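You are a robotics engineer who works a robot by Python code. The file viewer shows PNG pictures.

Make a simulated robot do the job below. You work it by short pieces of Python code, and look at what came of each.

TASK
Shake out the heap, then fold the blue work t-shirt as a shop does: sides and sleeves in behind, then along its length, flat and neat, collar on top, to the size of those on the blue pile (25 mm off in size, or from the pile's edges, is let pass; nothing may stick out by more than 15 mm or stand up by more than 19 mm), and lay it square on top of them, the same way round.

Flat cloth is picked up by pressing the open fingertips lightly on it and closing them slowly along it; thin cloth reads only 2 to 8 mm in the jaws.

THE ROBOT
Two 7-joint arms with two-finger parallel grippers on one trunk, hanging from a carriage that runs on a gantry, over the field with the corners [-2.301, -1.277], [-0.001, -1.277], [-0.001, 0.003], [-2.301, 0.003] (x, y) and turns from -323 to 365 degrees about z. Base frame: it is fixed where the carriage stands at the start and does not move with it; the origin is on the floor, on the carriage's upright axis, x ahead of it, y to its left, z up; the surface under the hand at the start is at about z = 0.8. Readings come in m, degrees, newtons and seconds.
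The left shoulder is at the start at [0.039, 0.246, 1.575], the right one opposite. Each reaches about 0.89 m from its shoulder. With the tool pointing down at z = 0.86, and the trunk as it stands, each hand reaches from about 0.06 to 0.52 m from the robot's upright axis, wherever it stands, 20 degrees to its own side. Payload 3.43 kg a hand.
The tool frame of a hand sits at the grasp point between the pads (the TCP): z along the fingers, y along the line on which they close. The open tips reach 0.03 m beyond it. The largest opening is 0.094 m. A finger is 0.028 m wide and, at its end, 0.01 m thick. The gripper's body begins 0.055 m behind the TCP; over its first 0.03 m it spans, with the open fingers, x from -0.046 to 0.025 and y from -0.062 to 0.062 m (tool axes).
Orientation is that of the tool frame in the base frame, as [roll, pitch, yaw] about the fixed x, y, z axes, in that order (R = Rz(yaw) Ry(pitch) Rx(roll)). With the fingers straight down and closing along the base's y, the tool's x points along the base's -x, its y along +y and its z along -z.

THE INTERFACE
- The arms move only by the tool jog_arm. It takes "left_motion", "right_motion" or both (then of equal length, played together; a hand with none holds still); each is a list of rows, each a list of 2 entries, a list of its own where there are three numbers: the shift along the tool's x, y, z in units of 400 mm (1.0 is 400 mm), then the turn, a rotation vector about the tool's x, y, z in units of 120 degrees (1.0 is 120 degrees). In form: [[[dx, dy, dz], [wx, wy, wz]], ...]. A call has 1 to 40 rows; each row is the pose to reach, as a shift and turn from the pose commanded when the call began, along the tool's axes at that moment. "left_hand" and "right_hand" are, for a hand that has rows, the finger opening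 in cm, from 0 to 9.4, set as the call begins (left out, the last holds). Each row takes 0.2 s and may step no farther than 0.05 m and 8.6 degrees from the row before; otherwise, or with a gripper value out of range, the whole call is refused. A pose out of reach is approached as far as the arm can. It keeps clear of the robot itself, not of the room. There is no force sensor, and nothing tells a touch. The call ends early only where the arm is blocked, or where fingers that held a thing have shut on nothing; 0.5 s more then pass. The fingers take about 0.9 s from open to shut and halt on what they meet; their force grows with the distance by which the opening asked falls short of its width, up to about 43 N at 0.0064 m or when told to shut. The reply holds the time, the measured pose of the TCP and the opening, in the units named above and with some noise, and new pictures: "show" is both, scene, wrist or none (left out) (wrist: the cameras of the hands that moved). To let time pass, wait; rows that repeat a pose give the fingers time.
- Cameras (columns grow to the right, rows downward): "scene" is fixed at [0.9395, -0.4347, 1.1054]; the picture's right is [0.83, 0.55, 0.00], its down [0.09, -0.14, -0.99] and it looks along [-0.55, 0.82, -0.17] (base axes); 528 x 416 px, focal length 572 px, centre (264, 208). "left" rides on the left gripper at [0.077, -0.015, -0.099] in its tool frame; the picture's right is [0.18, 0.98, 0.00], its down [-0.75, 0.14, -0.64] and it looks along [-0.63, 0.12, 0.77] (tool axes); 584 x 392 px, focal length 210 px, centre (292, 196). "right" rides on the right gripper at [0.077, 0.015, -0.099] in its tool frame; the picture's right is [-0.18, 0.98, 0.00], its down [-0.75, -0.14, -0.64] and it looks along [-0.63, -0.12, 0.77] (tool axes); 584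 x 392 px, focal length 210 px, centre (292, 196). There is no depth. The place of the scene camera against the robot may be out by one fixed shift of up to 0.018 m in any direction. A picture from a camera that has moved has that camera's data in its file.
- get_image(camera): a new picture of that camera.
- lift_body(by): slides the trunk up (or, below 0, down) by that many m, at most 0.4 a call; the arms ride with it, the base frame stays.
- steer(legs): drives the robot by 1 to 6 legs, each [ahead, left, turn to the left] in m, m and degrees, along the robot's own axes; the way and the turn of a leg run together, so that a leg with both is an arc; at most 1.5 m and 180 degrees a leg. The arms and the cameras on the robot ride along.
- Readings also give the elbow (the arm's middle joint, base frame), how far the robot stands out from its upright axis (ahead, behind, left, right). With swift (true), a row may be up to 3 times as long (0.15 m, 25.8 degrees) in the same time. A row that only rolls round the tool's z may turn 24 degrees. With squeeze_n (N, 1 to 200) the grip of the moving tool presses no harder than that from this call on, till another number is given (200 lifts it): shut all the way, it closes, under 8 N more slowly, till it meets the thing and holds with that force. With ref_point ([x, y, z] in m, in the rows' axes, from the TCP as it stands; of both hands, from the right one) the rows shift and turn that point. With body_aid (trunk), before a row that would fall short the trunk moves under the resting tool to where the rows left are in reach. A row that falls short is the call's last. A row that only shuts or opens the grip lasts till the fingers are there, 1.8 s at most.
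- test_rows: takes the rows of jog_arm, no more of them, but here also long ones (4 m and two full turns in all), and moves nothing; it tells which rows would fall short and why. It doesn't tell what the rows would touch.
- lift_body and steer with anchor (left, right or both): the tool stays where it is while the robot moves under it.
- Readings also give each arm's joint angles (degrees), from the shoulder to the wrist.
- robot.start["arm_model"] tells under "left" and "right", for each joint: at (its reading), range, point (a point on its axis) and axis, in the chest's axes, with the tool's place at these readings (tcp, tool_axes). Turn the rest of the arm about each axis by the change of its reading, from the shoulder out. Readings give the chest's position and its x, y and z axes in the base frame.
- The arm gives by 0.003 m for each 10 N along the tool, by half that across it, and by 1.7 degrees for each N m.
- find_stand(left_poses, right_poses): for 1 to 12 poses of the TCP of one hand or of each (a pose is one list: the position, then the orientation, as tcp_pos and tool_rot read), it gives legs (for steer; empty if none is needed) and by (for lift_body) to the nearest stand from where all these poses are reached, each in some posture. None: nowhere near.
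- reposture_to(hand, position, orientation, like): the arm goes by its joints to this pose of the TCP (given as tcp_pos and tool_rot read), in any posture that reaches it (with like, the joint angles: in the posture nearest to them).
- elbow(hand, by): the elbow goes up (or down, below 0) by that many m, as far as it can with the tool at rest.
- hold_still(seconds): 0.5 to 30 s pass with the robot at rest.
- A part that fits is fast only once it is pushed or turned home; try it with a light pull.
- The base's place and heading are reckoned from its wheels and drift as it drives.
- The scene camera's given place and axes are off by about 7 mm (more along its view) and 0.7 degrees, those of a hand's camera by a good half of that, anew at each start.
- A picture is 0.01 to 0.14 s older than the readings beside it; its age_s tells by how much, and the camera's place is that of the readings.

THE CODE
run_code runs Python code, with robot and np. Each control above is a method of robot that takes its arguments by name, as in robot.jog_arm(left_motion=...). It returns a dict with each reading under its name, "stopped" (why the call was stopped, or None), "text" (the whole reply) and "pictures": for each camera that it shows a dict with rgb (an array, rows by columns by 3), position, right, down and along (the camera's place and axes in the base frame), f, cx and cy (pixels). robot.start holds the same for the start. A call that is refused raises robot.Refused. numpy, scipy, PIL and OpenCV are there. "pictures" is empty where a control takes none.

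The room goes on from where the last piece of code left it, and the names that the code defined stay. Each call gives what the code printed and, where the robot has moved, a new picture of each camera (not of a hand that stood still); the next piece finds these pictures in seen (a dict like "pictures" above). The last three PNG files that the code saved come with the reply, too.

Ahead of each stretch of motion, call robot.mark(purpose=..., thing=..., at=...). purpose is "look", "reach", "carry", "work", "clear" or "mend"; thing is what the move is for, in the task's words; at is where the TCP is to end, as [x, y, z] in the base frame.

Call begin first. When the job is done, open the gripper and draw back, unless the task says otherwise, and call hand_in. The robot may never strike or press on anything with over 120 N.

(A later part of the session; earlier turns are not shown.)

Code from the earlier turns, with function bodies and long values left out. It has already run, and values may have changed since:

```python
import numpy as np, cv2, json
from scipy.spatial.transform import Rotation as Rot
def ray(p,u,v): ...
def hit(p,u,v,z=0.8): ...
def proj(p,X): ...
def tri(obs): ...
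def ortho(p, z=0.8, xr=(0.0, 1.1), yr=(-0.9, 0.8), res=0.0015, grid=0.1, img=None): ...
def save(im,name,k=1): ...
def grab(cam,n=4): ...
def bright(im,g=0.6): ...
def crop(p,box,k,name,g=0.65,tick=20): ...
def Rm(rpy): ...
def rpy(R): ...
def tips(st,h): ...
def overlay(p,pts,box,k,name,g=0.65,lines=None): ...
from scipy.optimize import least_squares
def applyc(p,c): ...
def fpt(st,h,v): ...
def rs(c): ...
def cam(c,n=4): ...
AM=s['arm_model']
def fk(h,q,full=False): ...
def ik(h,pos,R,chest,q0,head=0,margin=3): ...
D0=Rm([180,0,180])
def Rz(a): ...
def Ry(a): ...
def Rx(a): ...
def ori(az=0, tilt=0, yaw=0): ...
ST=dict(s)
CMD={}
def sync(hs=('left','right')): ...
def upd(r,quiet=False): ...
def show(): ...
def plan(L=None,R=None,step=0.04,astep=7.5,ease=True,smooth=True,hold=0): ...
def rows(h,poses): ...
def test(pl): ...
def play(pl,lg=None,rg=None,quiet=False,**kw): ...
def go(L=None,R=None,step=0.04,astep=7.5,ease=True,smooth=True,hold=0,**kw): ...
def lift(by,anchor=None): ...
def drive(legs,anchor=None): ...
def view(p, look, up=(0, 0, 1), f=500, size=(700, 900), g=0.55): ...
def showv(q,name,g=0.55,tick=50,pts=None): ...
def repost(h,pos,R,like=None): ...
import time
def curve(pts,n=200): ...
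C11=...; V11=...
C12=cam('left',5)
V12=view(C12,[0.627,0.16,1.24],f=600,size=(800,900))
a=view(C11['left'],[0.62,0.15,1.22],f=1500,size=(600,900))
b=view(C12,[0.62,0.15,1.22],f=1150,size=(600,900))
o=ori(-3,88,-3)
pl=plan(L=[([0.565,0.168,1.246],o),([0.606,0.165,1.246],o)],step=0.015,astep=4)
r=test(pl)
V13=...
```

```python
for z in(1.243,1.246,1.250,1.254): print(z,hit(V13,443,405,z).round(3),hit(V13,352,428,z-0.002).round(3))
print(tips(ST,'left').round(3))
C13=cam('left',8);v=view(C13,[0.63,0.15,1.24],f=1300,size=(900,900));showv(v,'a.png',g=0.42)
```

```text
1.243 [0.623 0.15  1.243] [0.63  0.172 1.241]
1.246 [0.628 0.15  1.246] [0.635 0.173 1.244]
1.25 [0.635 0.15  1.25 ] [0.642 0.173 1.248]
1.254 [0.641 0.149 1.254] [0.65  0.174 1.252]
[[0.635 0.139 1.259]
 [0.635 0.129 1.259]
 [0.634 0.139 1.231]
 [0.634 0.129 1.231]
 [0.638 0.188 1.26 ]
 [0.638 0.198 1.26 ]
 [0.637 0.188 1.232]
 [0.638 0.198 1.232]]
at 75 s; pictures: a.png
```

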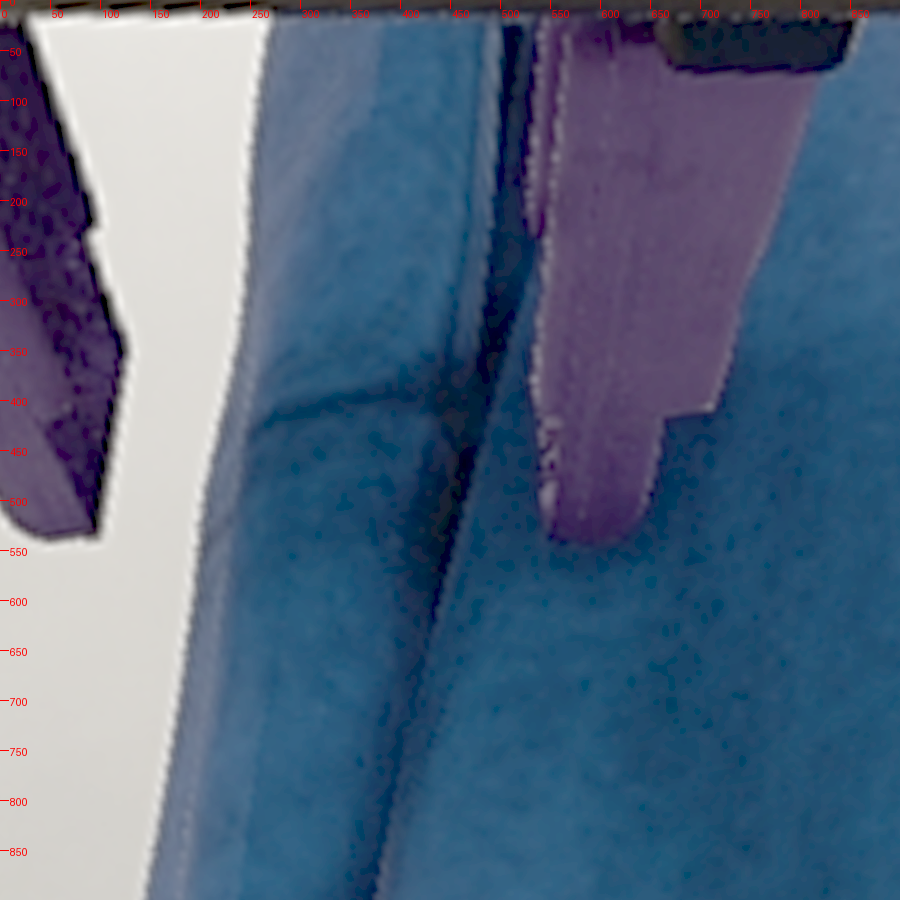

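```python
go(L=[([0.608,0.166,1.312],o)],step=0.02);time.sleep(1.5)
C14=cam('left',4);V14=view(C14,[0.63,0.155,1.30],f=900,size=(900,900));showv(V14,'a.png',g=0.45)
```

```text
left [0.6087, 0.1661, 1.3122] err [0.7 0.1 0.2] 0.2 grip 0.0497 q [-1.3, -2.8, -9.4, 101.7, 6.5, -12.4, -4.4] elb [0.062, 0.224, 1.282]
right [0.64, 0.1349, 1.5853] err [0.2 0.2 1.2] 0.3 grip 0.0066 q [87.2, -23.9, -90.1, 46.1, -14.3, -106.5, 105.6] elb [0.335, -0.08, 1.606]
chest [-0.0012, -0.0003, 1.6208] base [-0.002, -0.0008, -0.1] t 76.6
at 78 s; pictures: scene, left, a.png
```

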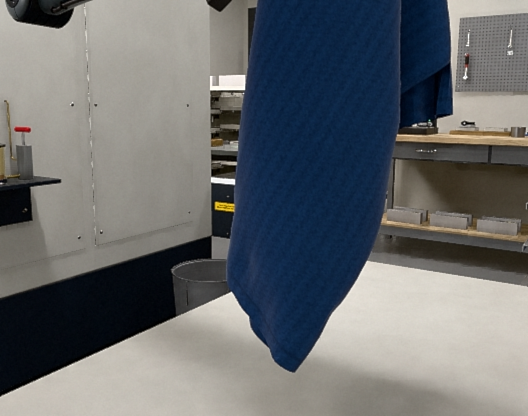

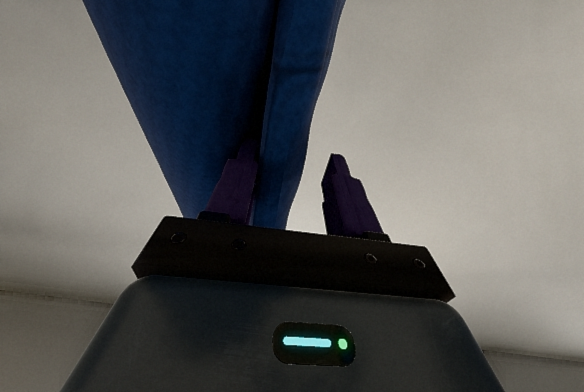

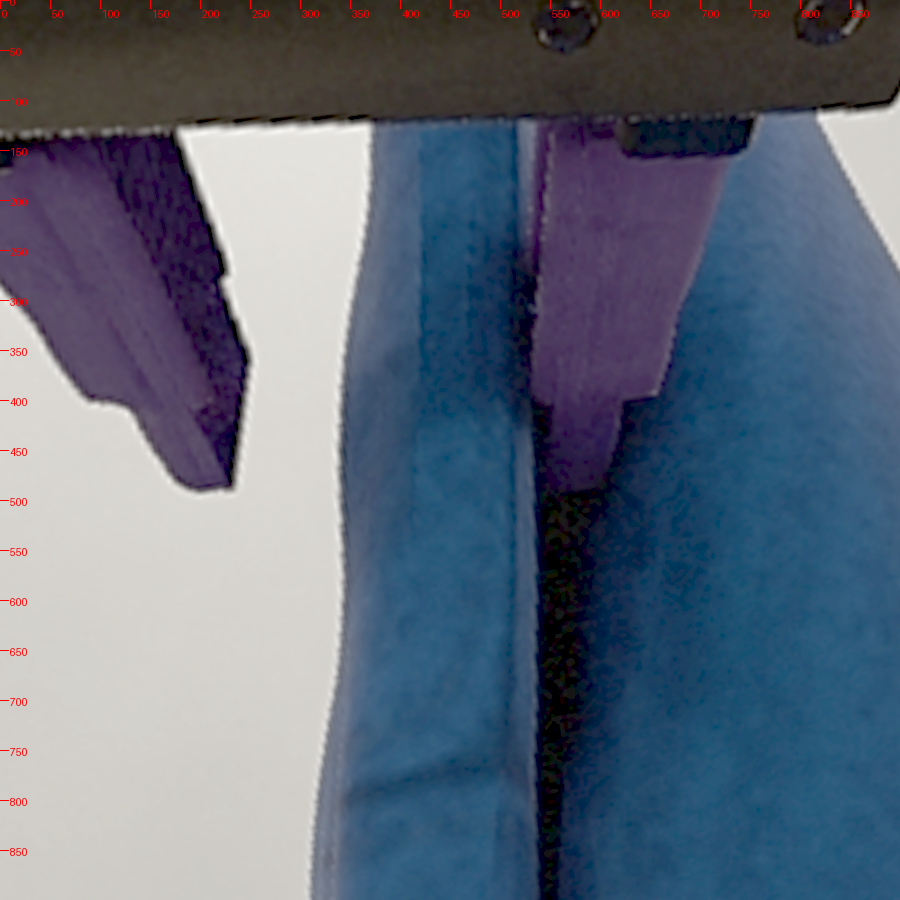

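```python
print([(V14['position']+ray(V14,500,770)*t).round(3) for t in(0.09,0.10,0.11,0.12,0.13)])
go(L=[([0.612,0.166,1.250],o)],step=0.018);time.sleep(0.7)
C15=cam('left',3);V15=view(C15,[0.63,0.155,1.24],f=900,size=(900,900));showv(V15,'a.png',g=0.45)
```

```text
[array([0.594, 0.151, 1.248]), array([0.604, 0.15 , 1.25 ]), array([0.614, 0.15 , 1.251]), array([0.624, 0.149, 1.252]), array([0.634, 0.148, 1.253])]
left [0.6123, 0.1657, 1.2499] err [ 0.3 -0.3 -0.1] 0.3 grip 0.0497 q [-0.8, -2.6, -9.1, 91.3, 6.1, -2.5, -3.0] elb [0.065, 0.226, 1.282]
right [0.64, 0.1349, 1.5852] err [0.2 0.2 1.1] 0.3 grip 0.0066 q [87.2, -23.9, -90.1, 46.1, -14.3, -106.5, 105.6] elb [0.335, -0.08, 1.606]
chest [-0.0012, -0.0003, 1.6208] base [-0.002, -0.0008, -0.1] t 79.7
at 80 s; pictures: scene, left, a.png
```

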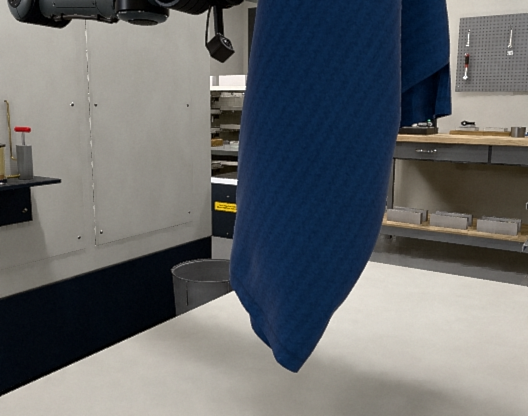

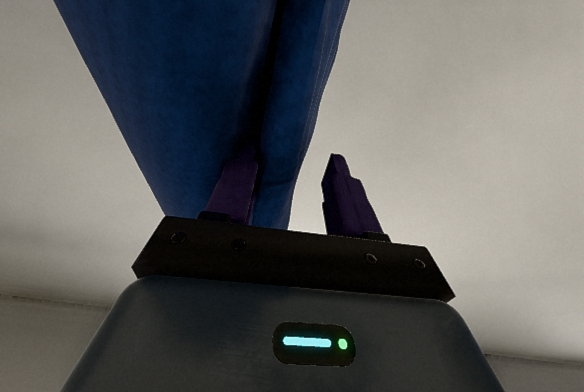

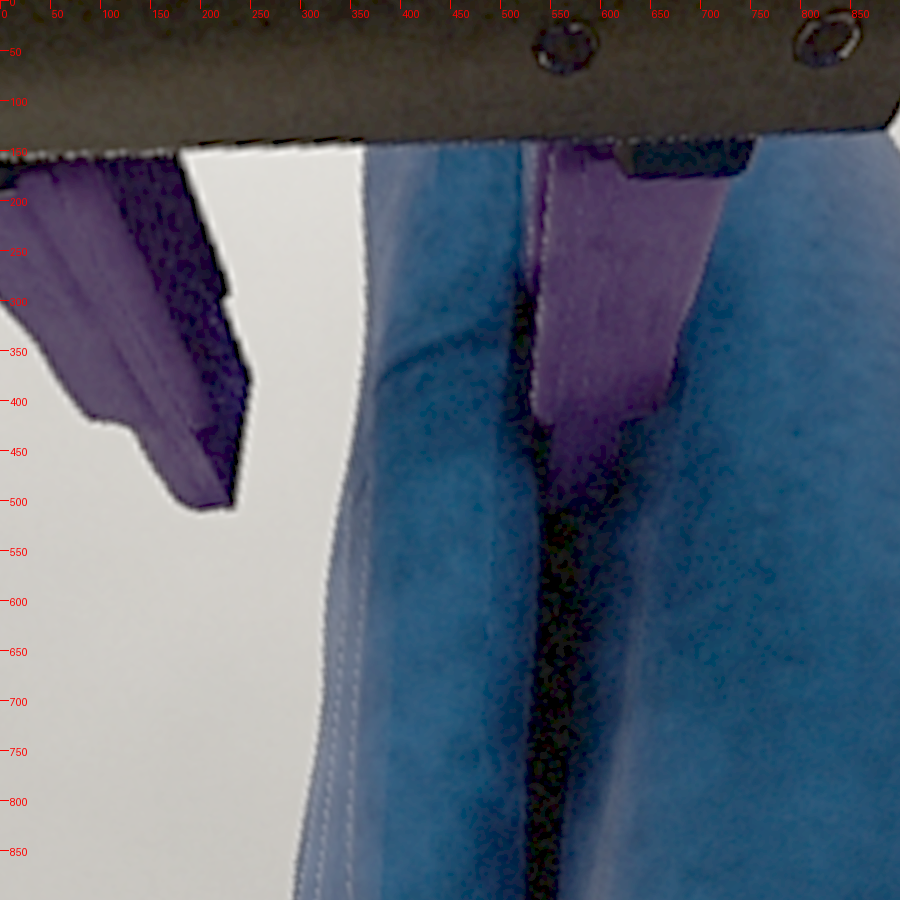

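```python
go(L=[(None,None)],lg=0)
def tp(tip,o,d=0.025): return (np.array(tip,float)-o[:,2]*d,o)
oR=ori(25,80,90);oL=ori(-25,80,-90)
print(oR.round(2),oL.round(2))
def mk(az,tilt,roll): return ori(az,tilt,az)@Rz(roll)
for rr in(-90,90): print(rr,mk(25,80,rr)[:,0].round(2))
```

```text
left [0.6122, 0.1659, 1.2502] err [ 0.2 -0.1  0.2] 0.3 grip 0.0062 q [-0.8, -2.5, -9.1, 91.4, 6.0, -2.6, -2.9] elb [0.065, 0.226, 1.282]
right [0.64, 0.1349, 1.5852] err [0.2 0.2 1.1] 0.3 grip 0.0066 q [87.2, -23.9, -90.1, 46.1, -14.3, -106.5, 105.6] elb [0.335, -0.08, 1.606]
chest [-0.0012, -0.0003, 1.6208] base [-0.002, -0.0008, -0.1] t 81.1
[[ 0.32 -0.32  0.89]
 [-0.85  0.32  0.42]
 [-0.42 -0.89 -0.17]] [[ 0.32  0.32  0.89]
 [ 0.85  0.32 -0.42]
 [-0.42  0.89 -0.17]]
-90 [ 0.42 -0.91 -0.  ]
90 [-0.42  0.91 -0.  ]
at 81 s; pictures: scene, left
```

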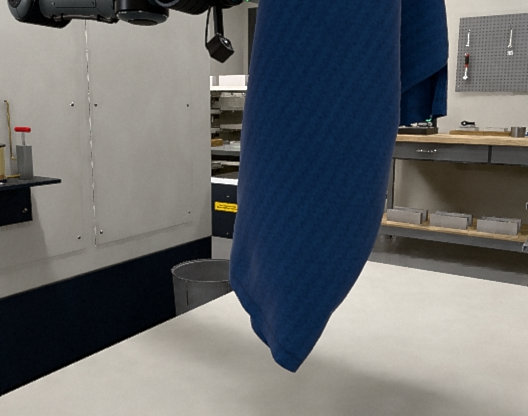

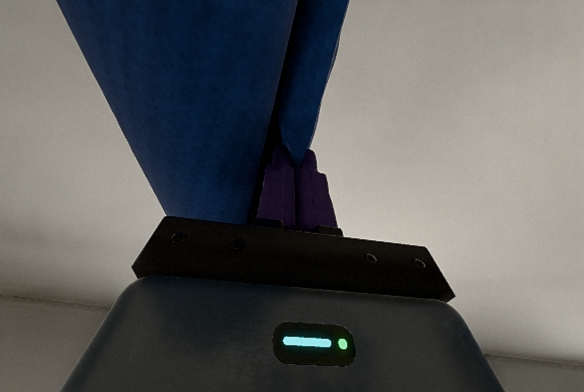

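```python
robot.mark(purpose='work',thing='spread the t-shirt by its shoulders and shake it out',at=[0.62,0.17,1.53])
ok=None
for azr,azl,tl in((15,-15,70),(25,-25,75),(30,-10,85),(10,-10,85)):
    Rk=[tp([0.65,-0.02,1.56],mk((azr-36)/2,85,-30)),tp([0.64,-0.17,1.53],mk(azr,tl,-90))]
    Lk=[tp([0.64,0.18,1.39],mk(azl/2,82,45)),tp([0.64,0.17,1.53],mk(azl,tl,90))]
    pl=plan(L=Lk,R=Rk,step=0.035,astep=7);r=test(pl)
    if 'every row' in r['text']: ok=pl;print(azr,azl,tl);break
if ok:
    print(max(np.linalg.norm((a[0]+a[1][:,2]*.025)-(b[0]+b[1][:,2]*.025)) for a,b in zip(ok['left'],ok['right'])))
    play(ok);time.sleep(2)
```

```text
18 rows: every row is in reach
15 -15 70
0.33999999999999997
left [0.6166, 0.1765, 1.5385] err [-0.7  0.4 -0.1] 0.1 grip 0.0062 q [35.4, 20.9, -7.3, 116.4, -61.5, -59.7, -17.9] elb [0.249, 0.363, 1.38]
right [0.6173, -0.1762, 1.5389] err [-0.  -0.1  0.3] 0.4 grip 0.0066 q [114.0, 54.2, -115.2, 119.0, -23.8, -39.1, 31.5] elb [0.246, -0.505, 1.698]
chest [-0.0012, -0.0002, 1.6206] base [-0.002, -0.0008, -0.1] t 85.8
at 86 s; pictures: scene, right, left
```

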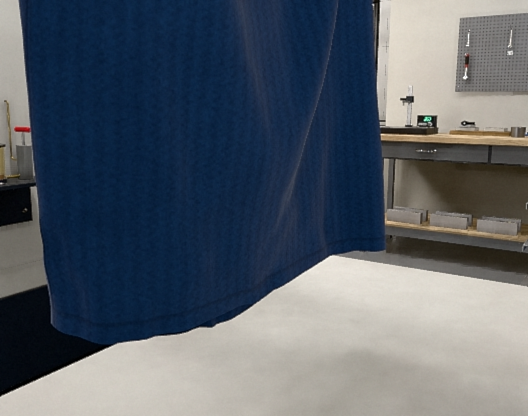

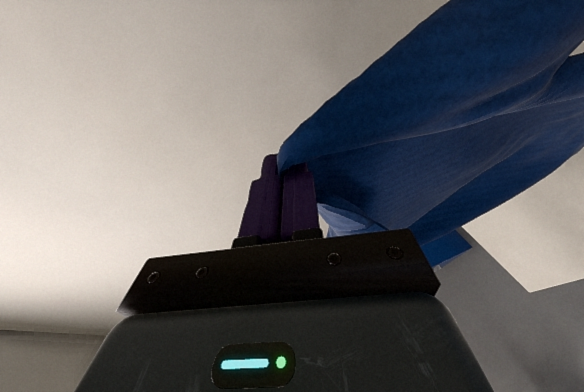

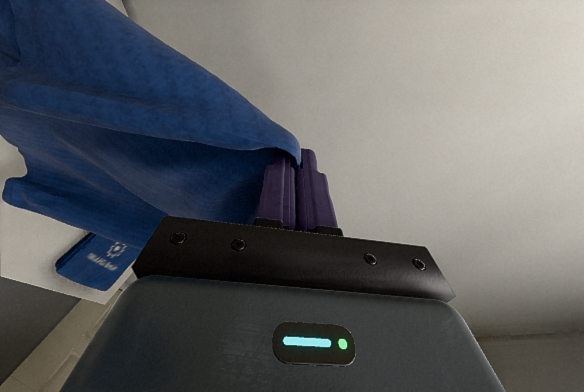

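```python
C16={c:cam(c,4) for c in('left','right','scene')}
def hitx(p,u,v,x):
    d=ray(p,u,v);return p['position']+d*(x-p['position'][0])/d[0]
for uv in[(52,328),(385,250),(110,343),(210,326),(330,256),(20,0),(373,0)]:
    print(uv,[hitx(C16['scene'],*uv,x).round(3) for x in(0.60,0.64)])
va=view(C16['left'],[0.64,-0.05,1.25],f=450,size=(600,900));vb=view(C16['right'],[0.64,0.05,1.25],f=450,size=(600,900))
showv(dict(va,rgb=np.hstack([va['rgb'],vb['rgb']])),'a.png')
save(ortho(C16['left'],z=0.83,xr=(0.3,1.0),yr=(-1.0,-0.3),res=0.001,img=bright(C16['left']['rgb'])),'b.png')
```

```text
(52, 328) [array([ 0.6  , -0.184,  0.941]), array([ 0.64 , -0.213,  0.96 ])]
(385, 250) [array([0.6  , 0.48 , 0.858]), array([0.64 , 0.372, 0.887])]
(110, 343) [array([ 0.6  , -0.131,  0.91 ]), array([ 0.64 , -0.166,  0.933])]
(210, 326) [array([ 0.6  , -0.002,  0.882]), array([ 0.64 , -0.052,  0.908])]
(330, 256) [array([0.6  , 0.267, 0.895]), array([0.64 , 0.184, 0.919])]
(20, 0) [array([ 0.6  , -0.192,  1.164]), array([ 0.64 , -0.22 ,  1.156])]
(373, 0) [array([0.6  , 0.385, 1.25 ]), array([0.64 , 0.288, 1.232])]
at 89 s; pictures: a.png, b.png
```

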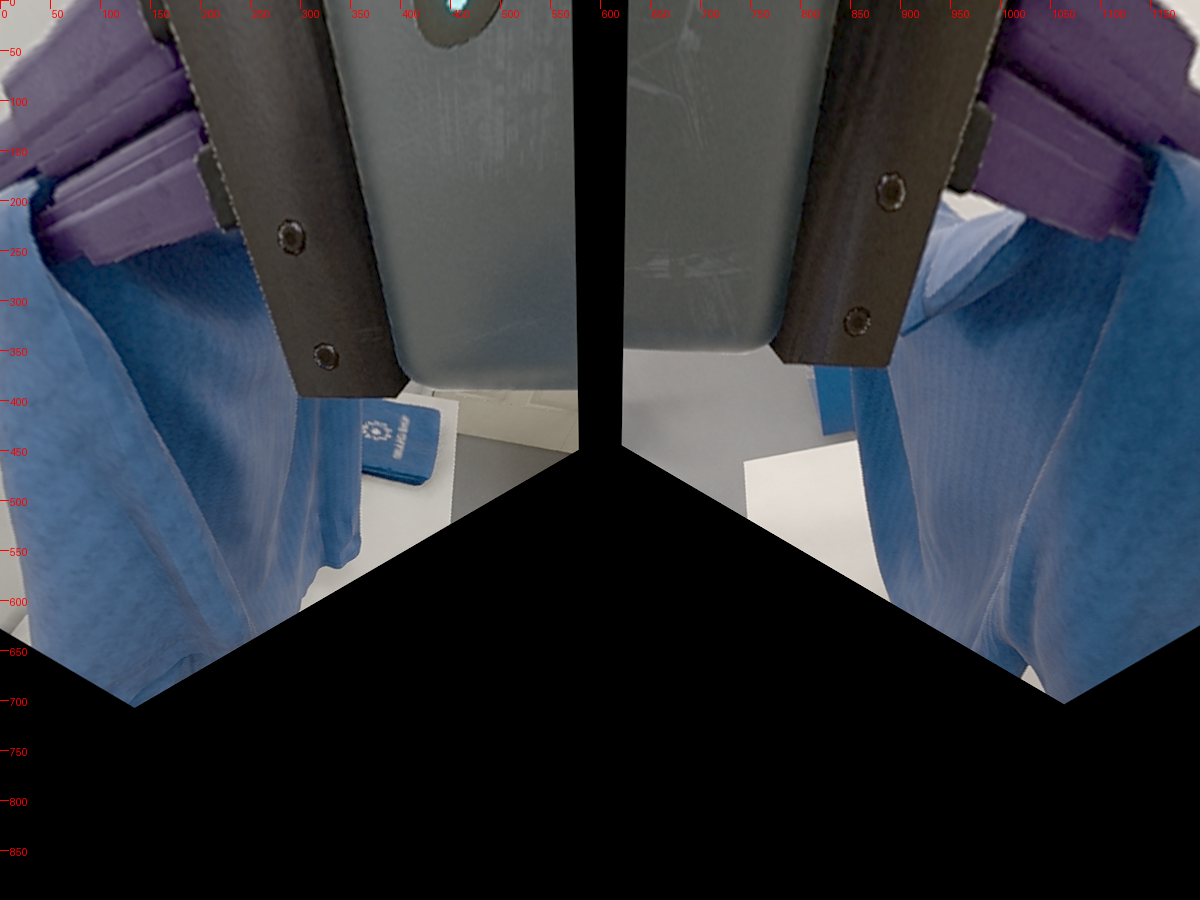

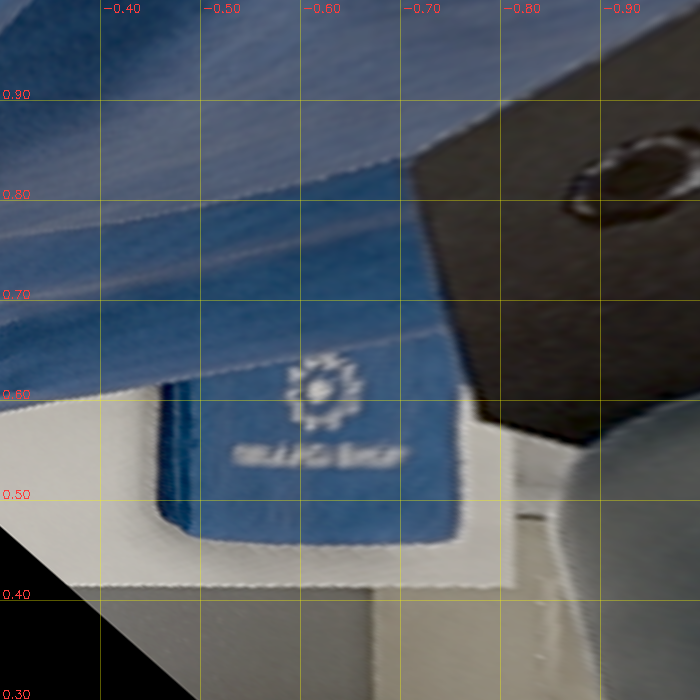

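```python
oL=CMD['left'][1];oR=CMD['right'][1]
pl=plan(L=[tp([0.64,0.185,1.53],oL)],R=[tp([0.64,-0.185,1.53],oR)],step=0.01,ease=False)
sh=[(0.04,0.05),(0.06,0.06),(-0.03,-0.03),(-0.05,-0.04)]*2+[(0.03,0.04),(0.04,0.04),(0.0,0.0),(0.0,0.0)]
for dx,dz in sh:
    pl['left'].append(tp([0.64+dx,0.185,1.53+dz],oL));pl['right'].append(tp([0.64+dx,-0.185,1.53+dz],oR))
r=test(pl)
if 'every row' in r['text']:
    play(pl,swift=True);time.sleep(3)
    C17={c:cam(c,2) for c in('left','right','scene')}
    va=view(C17['left'],[0.64,-0.05,1.25],f=450,size=(600,900));vb=view(C17['right'],[0.64,0.05,1.25],f=450,size=(600,900))
    showv(dict(va,rgb=np.hstack([va['rgb'],vb['rgb']])),'a.png')
```

```text
14 rows: every row is in reach
left [0.6174, 0.1905, 1.539] err [ 0.1 -0.6  0.4] 0.1 grip 0.0062 q [34.7, 21.4, -5.0, 116.3, -62.6, -58.1, -18.4] elb [0.245, 0.367, 1.379]
right [0.6173, -0.1905, 1.5393] err [-0.   0.6  0.7] 0.1 grip 0.0064 q [113.8, 56.5, -115.2, 119.2, -23.1, -37.9, 29.1] elb [0.2371, -0.513, 1.694]
chest [-0.0012, -0.0003, 1.6214] base [-0.0019, -0.0008, -0.1] t 92.5
at 96 s; pictures: scene, right, left, a.png
```

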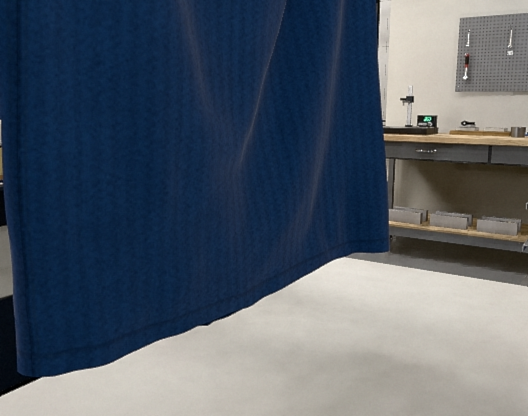

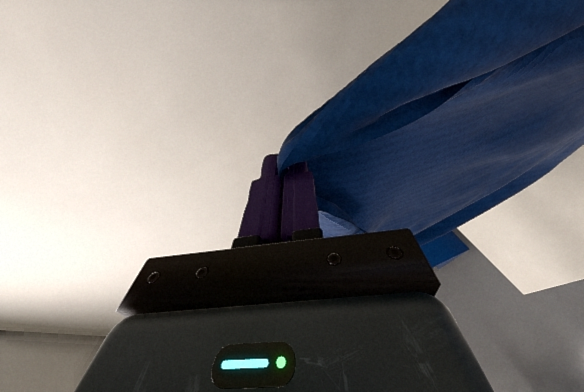

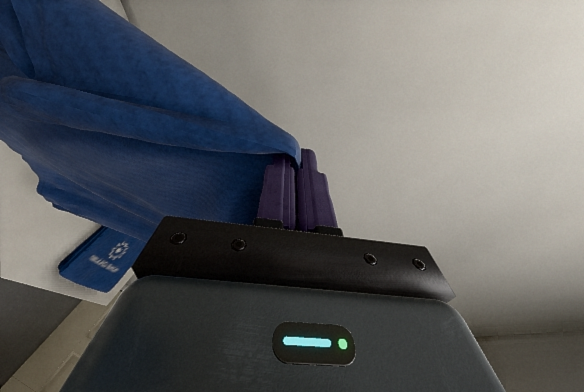

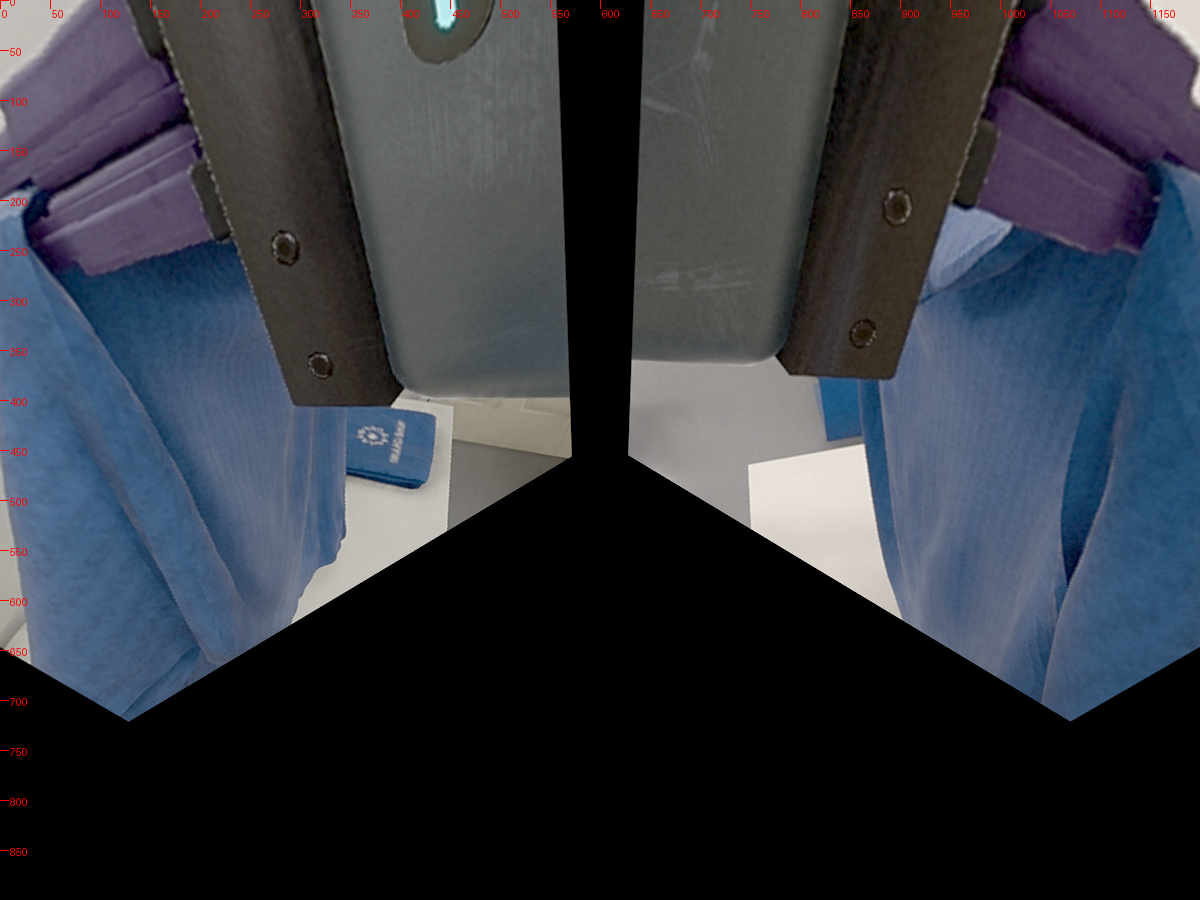

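```python
def emu(pose,bx,by,h,cz):
    # pose as it would stand to a robot at (bx,by,h,cz), put into the present base frame
    p,R=pose; b=ST['robot x, y, heading']; c=ST['chest position']
    M=Rz(b[2])@Rz(-h)
    return (M@(np.array(p)-[bx,by,cz])+[b[0],b[1],c[2]],M@R)
def testlong(L=None,R=None):
    a={}
    if L:a['left_motion']=rows('left',L)
    if R:a['right_motion']=rows('right',R)
    return robot.test_rows(**a)['text']
def hand(dirv,xhint):
    z=np.array(dirv,float);z/=np.linalg.norm(z);x=np.array(xhint,float);x=x-z*(x@z);x/=np.linalg.norm(x)
    return np.stack([x,np.cross(z,x),z],1)
def dirv(az,tilt): return np.array([np.sin(np.radians(tilt))*np.cos(np.radians(az)),np.sin(np.radians(tilt))*np.sin(np.radians(az)),-np.cos(np.radians(tilt))])
def seg_d(a,b,c,d):
    t=np.linspace(0,1,12)[:,None];P=a+(b-a)*t;Q=c+(d-c)*t
    return np.min(np.linalg.norm(P[:,None]-Q[None],axis=2))
def caps(h,q):
    t,R,p,_=fk(h,q,True)
    return [(p[1],p[3],0.05),(p[3],p[4],0.045),(p[4],p[5],0.05),(p[5],t-R[:,2]*0.085,0.055),(t-R[:,2]*0.06,t+R[:,2]*0.03,0.02),(t+R@[0.077,0,-0.099],t+R@[0.078,0,-0.099],0.025)]
def clear(ql,qr): return min(seg_d(a,b,c,d)-r1-r2 for a,b,r1 in caps('left',ql) for c,d,r2 in caps('right',qr))
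def chain(poses,q0l,q0r):
    ql,qr=np.array(q0l,float),np.array(q0r,float)
    for (pl_,pr_,(bx,by,h,cz)) in poses:
        ql,el,al=ik('left',*pl_,np.array([bx,by,cz]),ql,h);qr,er,ar=ik('right',*pr_,np.array([bx,by,cz]),qr,h)
        eL=Rz(h)@fk('left',ql,True)[2][3]+[bx,by,cz];eR=Rz(h)@fk('right',qr,True)[2][3]+[bx,by,cz]
        print('L',ql.round(0),round(el),round(al),eL.round(2),'| R',qr.round(0),round(er),round(ar),eR.round(2),'| clr',round(clear(ql,qr),3))
def Lo(az,tilt,roll=0): return mk(az,tilt,180+roll)
def Ro(az,tilt,roll=0): return mk(az,tilt,roll)
for h in(-15,-25):
    print(h)
    S=[(tp([0.74,0.25,1.5],mk(-12,75,125)),tp([0.55,-0.05,1.5],mk(20,70,-50)),(0,0,h/2,1.55)),
       (tp([0.85,0.25,1.45],Lo(0,65,-15)),tp([0.485,0.25,1.45],Ro(45,70,0)),(0,0,h,1.40)),
       (tp([0.86,0.10,1.30],Lo(-5,55,-15)),tp([0.495,0.10,1.30],Ro(35,55,0)),(0,0,h,1.35)),
       (tp([0.865,-0.08,1.12],Lo(-15,55,-15)),tp([0.50,-0.08,1.12],Ro(20,45,0)),(0,0,h,1.35)),
       (tp([0.865,-0.08,1.12],Lo(-15,55,-15)),tp([0.50,-0.08,1.12],Ro(20,45,0)),(0,-0.28,-35,1.10)),
       (tp([0.885,-0.40,0.81],Lo(0,40,0)),tp([0.52,-0.40,0.81],Ro(20,30,0)),(0,-0.28,-35,1.10))]
    chain(S,ST['left_joint angles'],[50,10,-40,110,-20,-60,0])
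```

```text
-15
L [ 39.  41.  -6. 104. -46. -45. -57.] 0 0 [0.29 0.43 1.37] | R [ 61.  18. -40. 121. -81. -62.  68.] 0 0 [ 0.29 -0.37  1.41] | clr 0.257
L [ 73.  41. -20.  73. -61. -57. -86.] 0 0 [0.41 0.36 1.35] | R [ 88. -18. -58.  88. -58. -44. 106.] 0 0 [ 0.31 -0.2   1.4 ] | clr 0.025
L [ 73.  26. -28.  65. -57. -61. -85.] 0 0 [0.43 0.28 1.28] | R [ 85.  -3. -60. 102. -81. -40. 129.] 0 0 [ 0.31 -0.29  1.34] | clr 0.086
L [ 68.  13. -52.  49. -25. -44. -96.] 0 0 [0.42 0.2  1.24] | R [ 68.  21. -67. 115. -77. -47. 128.] 0 0 [ 0.25 -0.42  1.24] | clr 0.149
L [ 77.  74. -32.  77. -77. -29. -70.] 0 0 [0.45 0.1  1.1 ] | R [142. -20. -92.  85. -35.   6. 162.] 56 13 [ 0.13 -0.49  1.34] | clr 0.105
L [ 72.  27. -56.  40. -48. -50. -77.] 0 0 [ 0.5  -0.17  1.02] | R [ 115.  -13. -127.   88.  -28.    3.  142.] 0 0 [ 0.2  -0.6   1.22] | clr 0.145
-25
L [ 32.  42.   5. 108. -51. -46. -56.] 0 0 [0.3  0.42 1.35] | R [ 37. -13. -17. 117. -74. -78.  20.] 0 0 [ 0.22 -0.22  1.31] | clr 0.257
L [ 64.  51.  -6.  81. -72. -60. -79.] 0 0 [0.44 0.36 1.34] | R [112. -20. -78.  84. -40. -23. 124.] 0 0 [ 0.25 -0.23  1.52] | clr 0.027
L [ 65.  37. -15.  75. -70. -66. -76.] 0 0 [0.46 0.28 1.26] | R [108.  -5. -83.  99. -54. -21. 134.] 0 0 [ 0.24 -0.32  1.46] | clr 0.084
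L [ 60.  29. -45.  66. -30. -50. -90.] 0 0 [0.45 0.22 1.22] | R [ 96.  13. -99. 109. -50. -31. 133.] 0 0 [ 0.22 -0.42  1.38] | clr 0.159
L [ 73.  72. -26.  77. -79. -31. -72.] 0 0 [0.45 0.09 1.09] | R [142. -20. -92.  85. -35.   6. 162.] 56 13 [ 0.13 -0.49  1.34] | clr 0.104
L [ 71.  27. -53.  40. -47. -52. -79.] 0 0 [ 0.5  -0.17  1.02] | R [ 115.  -13. -127.   88.  -28.    3.  142.] 0 0 [ 0.2  -0.6   1.22] | clr 0.144
at 96 s; pictures: none, as the robot has not moved
```

```python
RG={h:np.array(AM[h]['range']) for h in AM}
_AX={h:[np.array(a)/np.linalg.norm(a) for a in AM[h]['axis']] for h in AM}
def _rod(a,th):
    K=np.array([[0,-a[2],a[1]],[a[2],0,-a[0]],[-a[1],a[0],0]]);return np.eye(3)+np.sin(th)*K+(1-np.cos(th))*K@K
def fk(h,q,full=False):
    m=AM[h];R=np.eye(3);t=np.zeros(3);pts=[];axs=[]
    for i in range(7):
        a=_AX[h][i];p=np.array(m['point'][i])
        pts.append(R@p+t);axs.append(R@a)
        Ri=_rod(a,np.radians(q[i]-m['at'][i]));t=t+R@(p-Ri@p);R=R@Ri
    T=np.array(m['tool_axes']).T
    if full: return R@np.array(m['tcp'])+t,R@T,np.array(pts),np.array(axs)
    return R@np.array(m['tcp'])+t,R@T
def soft(h,tip,Rid,base,q0,d=0.025,wo=1.0,wq=0.03):
    bx,by,hd,cz=base;M=Rz(hd);c=np.array([bx,by,cz])
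    lo=RG[h][:,0]+6;hi=RG[h][:,1]-6;lo[3]=22
    sg=1 if h=='left' else -1
    def r(q):
        p,Q,pts,_=fk(h,q,True);pw=M@(p+Q[:,2]*d)+c
        e=np.degrees(Rot.from_matrix(M@Q@Rid.T).as_rotvec())
        el=pts[3];body=max(0,0.235-np.hypot(max(el[0]-0.05,0)*0.8,el[1]))
        ew=M@el+c;tb=max(0,0.89-ew[2])*(ew[0]>0.33)
        return np.r_[(pw-tip)*5000,e*wo,(q-q0)*wq,body*2000,tb*2000]
    o=least_squares(r,np.clip(q0,lo+.1,hi-.1),bounds=(lo,hi),max_nfev=60)
    p,Q=fk(h,o.x);return o.x,np.linalg.norm(o.fun[:3])/5,np.linalg.norm(o.fun[3:6])/wo,M@Q
def azt(R):
    z=R[:,2];az=np.degrees(np.arctan2(z[1],z[0]));t=np.degrees(np.arccos(-z[2]))
    ro=np.degrees(Rot.from_matrix(ori(az,t,az).T@R).as_rotvec()[2]);return np.round([az,t,ro])
IL=mk(90,25,-90);IR=mk(90,35,90);print(IL[:,0].round(2),IR[:,0].round(2))
for hd in(-15,-30,-45):
  for yr in(-0.1,0.0,0.1):
    for cz in(1.1,1.22):
        b=(0,-0.37-yr,hd,cz)
        ql,el,al,RL=soft('left',[0.87,-0.37,0.812],IL,b,np.array([70,20,-40,40,-40,-50,-90.]))
        qr,er,ar,RR=soft('right',[0.50,-0.37,0.812],IR,b,np.array([50,20,-50,90,-50,0,100.]))
        print(hd,yr,cz,'L',ql.round(0),round(el),round(al),azt(RL),'R',qr.round(0),round(er),round(ar),azt(RR),round(clear(ql,qr),2))
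```

```text
[ 1. -0. -0.] [-1.  0.  0.]
-15 -0.1 1.1 L [  68.   -6.  -26.   22.   -0.  -47. -151.] 1 54 [  -8.   46. -178.] R [ 73.  20. -69.  79. -78.   8. 131.] 0 0 [90. 35. 90.] 0.09
-15 -0.1 1.22 L [  58.    2.  -54.   22.   -1.  -13. -122.] 15 73 [-22.  62. 173.] R [ 58.  15. -64.  67. -76.  -3. 115.] 0 0 [90. 35. 90.] 0.11
-15 0.0 1.1 L [  70.   -1.  -25.   22.   -0.  -62. -156.] 1 39 [  10.   36. -162.] R [ 71.   7. -67.  75. -78.  -0. 136.] 0 0 [90. 35. 90.] 0.07
-15 0.0 1.22 L [  59.    2.  -30.   22.   -2.  -37. -149.] 1 52 [  -4.   46. -174.] R [ 58.   4. -65.  63. -72.  -8. 119.] 0 0 [90. 35. 90.] 0.09
-15 0.1 1.1 L [  71.    5.  -24.   22.   -1.  -70. -162.] 0 29 [  27.   31. -146.] R [ 71.  -7. -67.  64. -76.  -6. 137.] 0 0 [90. 35. 90.] 0.04
-15 0.1 1.22 L [  60.    6.  -24.   22.   -0.  -49. -159.] 1 39 [  12.   37. -160.] R [ 60.  -9. -70.  53. -67.  -9. 122.] 0 0 [90. 35. 90.] 0.06
-30 -0.1 1.1 L [  71.    7.  -21.   22.   -1.  -73. -151.] 0 32 [  16.   29. -158.] R [ 80.  -3. -78.  56. -78.  15. 119.] 0 0 [90. 35. 90.] 0.1
-30 -0.1 1.22 L [  60.    7.  -21.   22.   -0.  -53. -148.] 1 41 [   1.   34. -172.] R [ 69.  -9. -80.  40. -73.  10. 104.] 0 0 [90. 35. 90.] 0.12
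-30 0.0 1.1 L [  72.   13.  -20.   22.   -1.  -83. -157.] 0 20 [  42.   25. -134.] R [ 79. -14. -79.  53. -74.  12. 126.] 0 0 [90. 35. 90.] 0.07
-30 0.0 1.22 L [  61.   13.  -19.   22.   -1.  -65. -152.] 0 28 [  25.   27. -150.] R [ 71. -17. -91.  43. -62.  16. 119.] 0 1 [89. 35. 89.] 0.09
-30 0.1 1.1 L [  71.   20.  -19.   22.   -1.  -88. -162.] 0 11 [  63.   24. -115.] R [ 85. -17. -96.  64. -47.  16. 148.] 0 9 [80. 41. 82.] 0.05
-30 0.1 1.22 L [  60.   19.  -17.   22.   -1.  -71. -159.] 0 19 [  45.   25. -131.] R [ 65. -17. -93.  56. -44.   4. 129.] 0 13 [73. 43. 77.] 0.09
-45 -0.1 1.1 L [  71.   22.  -16.   22.   -1.  -90. -152.] 0 15 [  54.   22. -123.] R [  93.  -17. -109.   57.  -42.   39.  138.] 0 8 [78. 38. 80.] 0.1
-45 -0.1 1.22 L [  60.   21.  -13.   22.   -1.  -73. -149.] 0 22 [  35.   23. -141.] R [  76.  -17. -106.   50.  -43.   25.  123.] 0 13 [69. 39. 73.] 0.14
-45 0.0 1.1 L [  70.   29.  -14.   22.   -4.  -98. -156.] 0 4 [ 80.  24. -99.] R [ 82. -17. -96.  66. -43.  17. 138.] 0 18 [68. 46. 73.] 0.09
-45 0.0 1.22 L [  58.   27.  -10.   22.   -1.  -82. -154.] 0 11 [  63.   23. -115.] R [ 62. -17. -93.  58. -41.   3. 118.] 0 23 [60. 47. 67.] 0.13
-45 0.1 1.1 L [  68.   39.   -6.   22.  -35. -100. -136.] 0 0 [ 89.  25. -91.] R [ 62. -17. -90.  74. -28.  -4. 128.] 1 38 [57. 64. 67.] 0.1
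-45 0.1 1.22 L [  56.   34.   -7.   22.   -5.  -85. -158.] 0 4 [ 80.  24. -99.] R [  52.  -17. -105.   66.   -6.   -5.  118.] 4 45 [47. 67. 61.] 0.15
at 96 s; pictures: none, as the robot has not moved
```

```python
def ideal(h,phi,beta,alpha=0):
    # phi: turn of the shirt about z (0: front to +x); beta: fingers toward the front; alpha: fingers outward
    R=Ry(-beta)@Rx(alpha*(1 if h=='left' else -1))@Rz(-90 if h=='left' else 90)@D0
    return Rz(phi)@R
def pair(c,phi,w=0.368):
    e=Rz(phi)@np.array([0,1.,0]);return np.array(c)+e*w/2,np.array(c)-e*w/2
HD=-24
KF=[([0.60,-0.20,1.45],-30,60,50,(0,0,HD,1.54)),
    ([0.62,-0.05,1.45],-50,45,10,(0,0,HD,1.54)),
    ([0.65,0.10,1.45],-72,25,-25,(0,0,HD,1.54)),
    ([0.675,0.20,1.45],-90,0,-55,(0,0,HD,1.54)),
    ([0.678,0.10,1.34],-90,0,-50,(0,0,HD,1.54)),
    ([0.68,0.0,1.25],-90,0,-45,(0,0,HD,1.54)),
    ([0.68,0.0,1.25],-90,0,-45,(0,0,HD,1.33)),
    ([0.685,-0.18,1.06],-90,-10,-35,(0,-0.30,HD,1.22)),
    ([0.69,-0.40,0.812],-90,-20,-25,(0,-0.38,HD,1.12))]
ql=np.array(ST['left_joint angles']);qr=np.array(ST['right_joint angles']);SOL=[]
for c,phi,bl,br,b in KF:
    tl,tr=pair(c,phi)
    ql,el,al,RL=soft('left',tl,ideal('left',phi,bl),b,ql,wq=0.15);qr,er,ar,RR=soft('right',tr,ideal('right',phi,br),b,qr,wq=0.15)
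    SOL.append((tp(tl,RL),tp(tr,RR),b))
    print(c,'L',ql.round(0),round(el),round(al),azt(RL),'R',qr.round(0),round(er),round(ar),azt(RR),round(clear(ql,qr),2))
print(testlong([emu(a,*b) for a,_,b in SOL],[emu(a,*b) for _,a,b in SOL]))
```

```text
[0.6, -0.2, 1.45] L [ 42.  28.  -7. 112. -78. -61.   2.] 0 4 [-31.  64.  90.] R [ 124.   28. -111.  111.  -69.  -23.   84.] 0 3 [-26.  50. -89.] 0.27
[0.62, -0.05, 1.45] L [ 65.  55. -29.  86. -78. -16. -11.] 0 5 [-47.  49.  92.] R [ 129.   -2. -108.   81.  -78.   30.  106.] 0 3 [-35.  11. -76.] 0.27
[0.65, 0.1, 1.45] L [108.  47. -93.  42. -78.  17. -46.] 0 13 [-51.  33. 108.] R [116. -17. -95.  56. -74.  47. 132.] 0 2 [104.  25.  85.] 0.21
[0.675, 0.2, 1.45] L [ 114.   26. -141.   23.  -70.   40.  -63.] 0 22 [ -7.  22. 173.] R [ 97. -17. -83.  64. -43.  28. 163.] 0 2 [89. 56. 89.] 0.07
[0.678, 0.1, 1.34] L [ 103.   19. -141.   22.  -59.   42.  -48.] 0 19 [-17.  19. 164.] R [ 91.  -6. -92.  72. -44.  28. 156.] 0 0 [90. 50. 90.] 0.12
[0.68, 0.0, 1.25] L [  94.   13. -141.   22.  -42.   37.  -31.] 0 23 [-25.  23. 156.] R [  87.    3. -100.   74.  -44.   29.  147.] 0 0 [90. 45. 90.] 0.16
[0.68, 0.0, 1.25] L [ 112.   12. -141.   22.  -57.   44.  -39.] 0 28 [-25.  28. 155.] R [105.   4. -88.  75. -54.  40. 157.] 0 0 [90. 45. 90.] 0.11
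[0.685, -0.18, 1.06] L [ 106.   18. -141.   22.  -65.   34.  -54.] 0 23 [   8.   23. -171.] R [105. -17. -96.  63. -52.  33. 161.] 0 1 [88. 36. 89.] 0.05
[0.69, -0.4, 0.812] L [  91.    7. -141.   22.  -45.   21.  -35.] 0 36 [   0.   31. -174.] R [  97.   -8. -110.   68.  -51.   29.  151.] 0 0 [91. 25. 91.] 0.07
every row is in reach
at 96 s; pictures: scene
```

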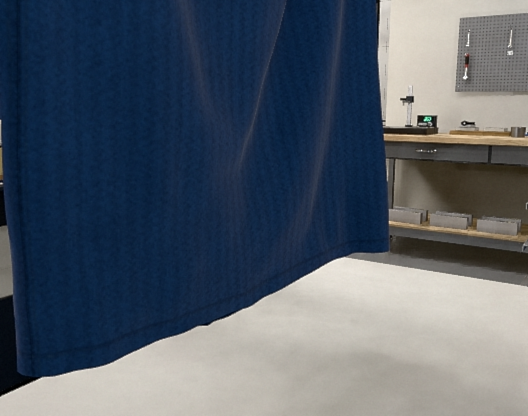

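```python
def ideal2(h,phi,beta,bias=0,alpha=0): return Rz(bias*(1 if h=='left' else -1))@ideal(h,phi,beta,alpha)
HD=-24
KF=[([0.645,0.05,1.53],-22,60,45,0,(0,0,0,1.62)),
    ([0.65,0.10,1.53],-50,45,15,5,(0,0,0,1.62)),
    ([0.65,0.10,1.53],-50,45,15,5,(0,0,HD/2,1.62)),
    ([0.65,0.10,1.53],-50,45,15,5,(0,0,HD,1.62)),
    ([0.65,0.10,1.53],-50,45,15,5,(0,0,HD,1.39)),
    ([0.665,0.17,1.50],-72,20,-25,10,(0,0,HD,1.39)),
    ([0.675,0.20,1.44],-90,0,-55,15,(0,0,HD,1.39)),
    ([0.678,0.03,1.27],-90,0,-45,15,(0,0,HD,1.39)),
    ([0.68,-0.15,1.11],-90,0,-35,15,(0,0,HD,1.39)),
    ([0.68,-0.15,1.11],-90,0,-35,15,(0,0,HD,1.14)),
    ([0.68,-0.15,1.11],-90,0,-45,15,(0,-0.36,HD,1.14)),
    ([0.685,-0.28,0.96],-90,-10,-35,12,(0,-0.36,HD,1.14)),
    ([0.69,-0.40,0.815],-90,-20,-25,8,(0,-0.36,HD,1.14))]
def solve(KF,ql=None,qr=None):
    ql=np.array(ST['left_joint angles']) if ql is None else ql;qr=np.array(ST['right_joint angles']) if qr is None else qr;SOL=[];prev=None
    for c,phi,bl,br,bias,b in KF:
        tl,tr=pair(c,phi);same=prev is not None and prev==(c,phi);prev=(c,phi)
        ql,el,al,RL=soft('left',tl,SOL[-1][0][1] if same else ideal2('left',phi,bl,bias),b,ql,wq=0.15,wo=3 if same else 1)
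        qr,er,ar,RR=soft('right',tr,SOL[-1][1][1] if same else ideal2('right',phi,br,bias),b,qr,wq=0.15,wo=3 if same else 1)
        SOL.append((tp(tl,RL),tp(tr,RR),b))
        print(c,'L',ql.round(0),round(el),round(al),azt(RL),'R',qr.round(0),round(er),round(ar),azt(RR),round(clear(ql,qr),2))
    return SOL
SOL=solve(KF)
print(testlong([emu(a,*b) for a,_,b in SOL],[emu(a,*b) for _,a,b in SOL]))
```

```text
[0.645, 0.05, 1.53] L [ 50.  22.  -5.  91. -74. -49. -22.] 0 1 [-21.  61.  90.] R [ 131.   17. -115.  108.  -78.   -9.  106.] 0 4 [-18.  44. -89.] 0.26
[0.65, 0.1, 1.53] L [ 79.  17. -11.  36. -77. -40. -55.] 0 6 [-39.  48.  94.] R [ 134.   -2. -117.   85.  -78.   35.  132.] 0 2 [-46.  15. -82.] 0.25
[0.65, 0.1, 1.53] L [ 74.  45. -32.  62. -78. -17. -30.] 0 0 [-38.  48.  94.] R [ 132.  -14. -112.   72.  -78.   35.  123.] 0 2 [-38.  14. -74.] 0.25
[0.65, 0.1, 1.53] L [ 61.  66. -23.  77. -78. -11. -21.] 0 0 [-39.  48.  94.] R [124. -17. -97.  68. -78.  21. 117.] 1 10 [ -3.  17. -40.] 0.27
[0.65, 0.1, 1.53] L [ 138.   54. -105.   52.  -78.   20.  -14.] 0 1 [-38.  49.  94.] R [140.  -9. -88.  59. -78.  31. 108.] 1 19 [ 24.  33. -16.] 0.29
[0.665, 0.17, 1.5] L [ 134.   33. -141.   25.  -69.   48.  -33.] 0 25 [-30.  40. 118.] R [129. -14. -84.  54. -57.  48. 160.] 0 21 [78. 43. 72.] 0.12
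[0.675, 0.2, 1.44] L [ 126.   25. -141.   22.  -72.   38.  -50.] 0 33 [ -7.  33. 157.] R [101. -17. -64.  66. -56.  15. 166.] 0 10 [78. 60. 84.] 0.02
[0.678, 0.03, 1.27] L [ 109.   14. -141.   22.  -59.   44.  -28.] 0 24 [-22.  24. 144.] R [ 90.   3. -73.  83. -64.  12. 165.] 0 1 [76. 45. 91.] 0.11
[0.68, -0.15, 1.11] L [  92.    4. -141.   22.  -28.   27.    1.] 0 37 [-33.  37. 133.] R [ 82.  20. -84.  83. -64.  13. 146.] 0 1 [75. 35. 90.] 0.17
[0.68, -0.15, 1.11] L [ 112.    3. -141.   22.  -40.   39.   -4.] 0 4 [-33.  41. 133.] R [108.  16. -79.  76. -78.  33. 154.] 0 0 [75. 35. 90.] 0.13
[0.68, -0.15, 1.11] L [ 133.   49. -141.   56.  -45.   32.  -31.] 0 0 [-33.  41. 132.] R [ 99. -17. -73.  71. -51.   8. 166.] 2 23 [72. 55. 78.] 0.12
[0.685, -0.28, 0.96] L [ 104.   15. -141.   22.  -61.   35.  -37.] 0 26 [  1.  22. 171.] R [ 94.  -9. -84.  72. -63.  13. 164.] 0 0 [78. 35. 90.] 0.07
[0.69, -0.4, 0.815] L [  89.    7. -141.   22.  -41.   20.  -24.] 0 41 [ -6.  32. 172.] R [ 87.  -2. -97.  69. -61.  13. 149.] 0 0 [81. 25. 90.] 0.09
every row is in reach
at 96 s; pictures: scene
```

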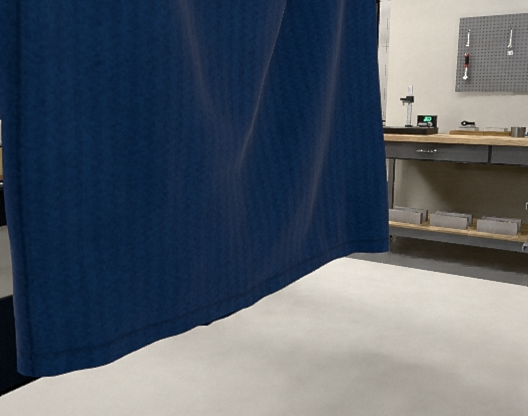

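```python
def rb(c,hd):  # world point -> where it is before the base turns by hd
    return list((Rz(-hd)@np.array(c)).round(4))
KF=[([0.62,0.10,1.53],-18,60,45,0,(0,0,0,1.52)),
    ([0.59,0.26,1.53],-40,40,5,5,(0,0,0,1.52)),
    ([0.55,0.39,1.53],-55,20,-30,10,(0,0,0,1.52)),
    (rb([0.675,0.22,1.53],HD),-90-HD,0,-58,15,(0,0,0,1.52)),
    ([0.68,0.10,1.32],-90,0,-48,15,(0,0,HD,1.43)),
    ([0.69,-0.41,0.815],-90,-20,-25,8,(0,-0.375,HD,1.12))]
SOL=solve(KF)
print(testlong([emu(a,*b) for a,_,b in SOL],[emu(a,*b) for _,a,b in SOL]))
```

```text
[0.62, 0.1, 1.53] L [ 64.  42. -18.  98. -78. -34.   2.] 0 4 [-18.  64.  91.] R [ 142.   12. -112.  102.  -78.    3.  100.] 0 3 [-14.  45. -89.] 0.27
[0.59, 0.26, 1.53] L [103.  50. -66.  57. -78.   4. -23.] 0 9 [-27.  47.  95.] R [ 138.  -10. -105.   68.  -78.   46.  124.] 0 11 [37. 11. -9.] 0.27
[0.55, 0.39, 1.53] L [ 123.   33. -124.   26.  -75.   38.  -43.] 0 18 [-14.  33. 118.] R [123. -17. -87.  55. -67.  46. 157.] 0 4 [111.  33.  86.] 0.12
[np.float64(0.5272), np.float64(0.4755), np.float64(1.53)] L [ 123.   27. -141.   22.  -73.   37.  -53.] 0 29 [ 19.  29. 160.] R [ 94. -17. -67.  70. -49.   9. 166.] 0 9 [101.  64.  84.] 0.03
[0.68, 0.1, 1.32] L [ 111.   19. -141.   22.  -64.   43.  -37.] 0 22 [-16.  22. 149.] R [ 88.  -5. -71.  79. -62.   7. 166.] 0 1 [76. 48. 90.] 0.09
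[0.69, -0.41, 0.815] L [  91.    7. -141.   22.  -43.   22.  -25.] 0 40 [ -4.  31. 174.] R [ 85.  -2. -90.  69. -68.   9. 147.] 0 1 [80. 25. 89.] 0.09
every row is in reach
at 96 s; pictures: scene
```

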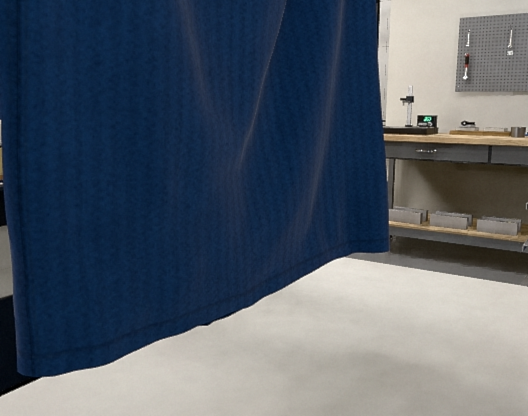

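```python
def keepw(pl,w,d=0.025):
    for i,(a,b) in enumerate(zip(pl['left'],pl['right'])):
        ta=a[0]+a[1][:,2]*d;tb=b[0]+b[1][:,2]*d;v=ta-tb;n=np.linalg.norm(v);s_=(w-n)/2*v/n
        pl['left'][i]=(a[0]+s_,a[1]);pl['right'][i]=(b[0]-s_,b[1])
    return pl
robot.mark(purpose='work',thing='lay the shaken-out t-shirt face down along the table',at=[0.87,-0.41,0.835])
lift(-0.10,'both')
pl=keepw(plan(L=[a for a,_,_ in SOL[:4]],R=[a for _,a,_ in SOL[:4]],step=0.035,astep=7),0.366);r=test(pl)
if 'every row' in r['text']:
    play(pl)
```

```text
left [0.6176, 0.1908, 1.5388] err [0. 0. 0.] 0.0 grip 0.0062 q [58.8, 29.7, -15.4, 111.7, -83.7, -51.9, 12.9] elb [0.31, 0.406, 1.392]
right [0.6174, -0.1903, 1.5398] err [0. 0. 0.] 0.0 grip 0.0064 q [124.7, 54.6, -109.1, 116.6, -39.5, -28.5, 40.2] elb [0.226, -0.505, 1.638]
chest [-0.0012, -0.0003, 1.5206] base [-0.002, -0.0008, -0.1] t 97.9
24 rows: every row is in reach
left [0.6826, 0.546, 1.5523] err [-0.3 -0.   0.5] 0.1 grip 0.0064 q [123.7, 27.0, -141.8, 23.5, -72.1, 37.6, -51.4] elb [0.311, 0.382, 1.673]
right [0.3635, 0.3787, 1.5414] err [-0.8 -0.3  0.4] 0.3 grip 0.0064 q [98.4, -15.4, -72.6, 71.2, -43.3, 13.6, 170.9] elb [0.353, -0.127, 1.576]
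chest [-0.0012, -0.0004, 1.5205] base [-0.002, -0.0008, -0.1] t 103.4
at 104 s; pictures: scene, right, left
```

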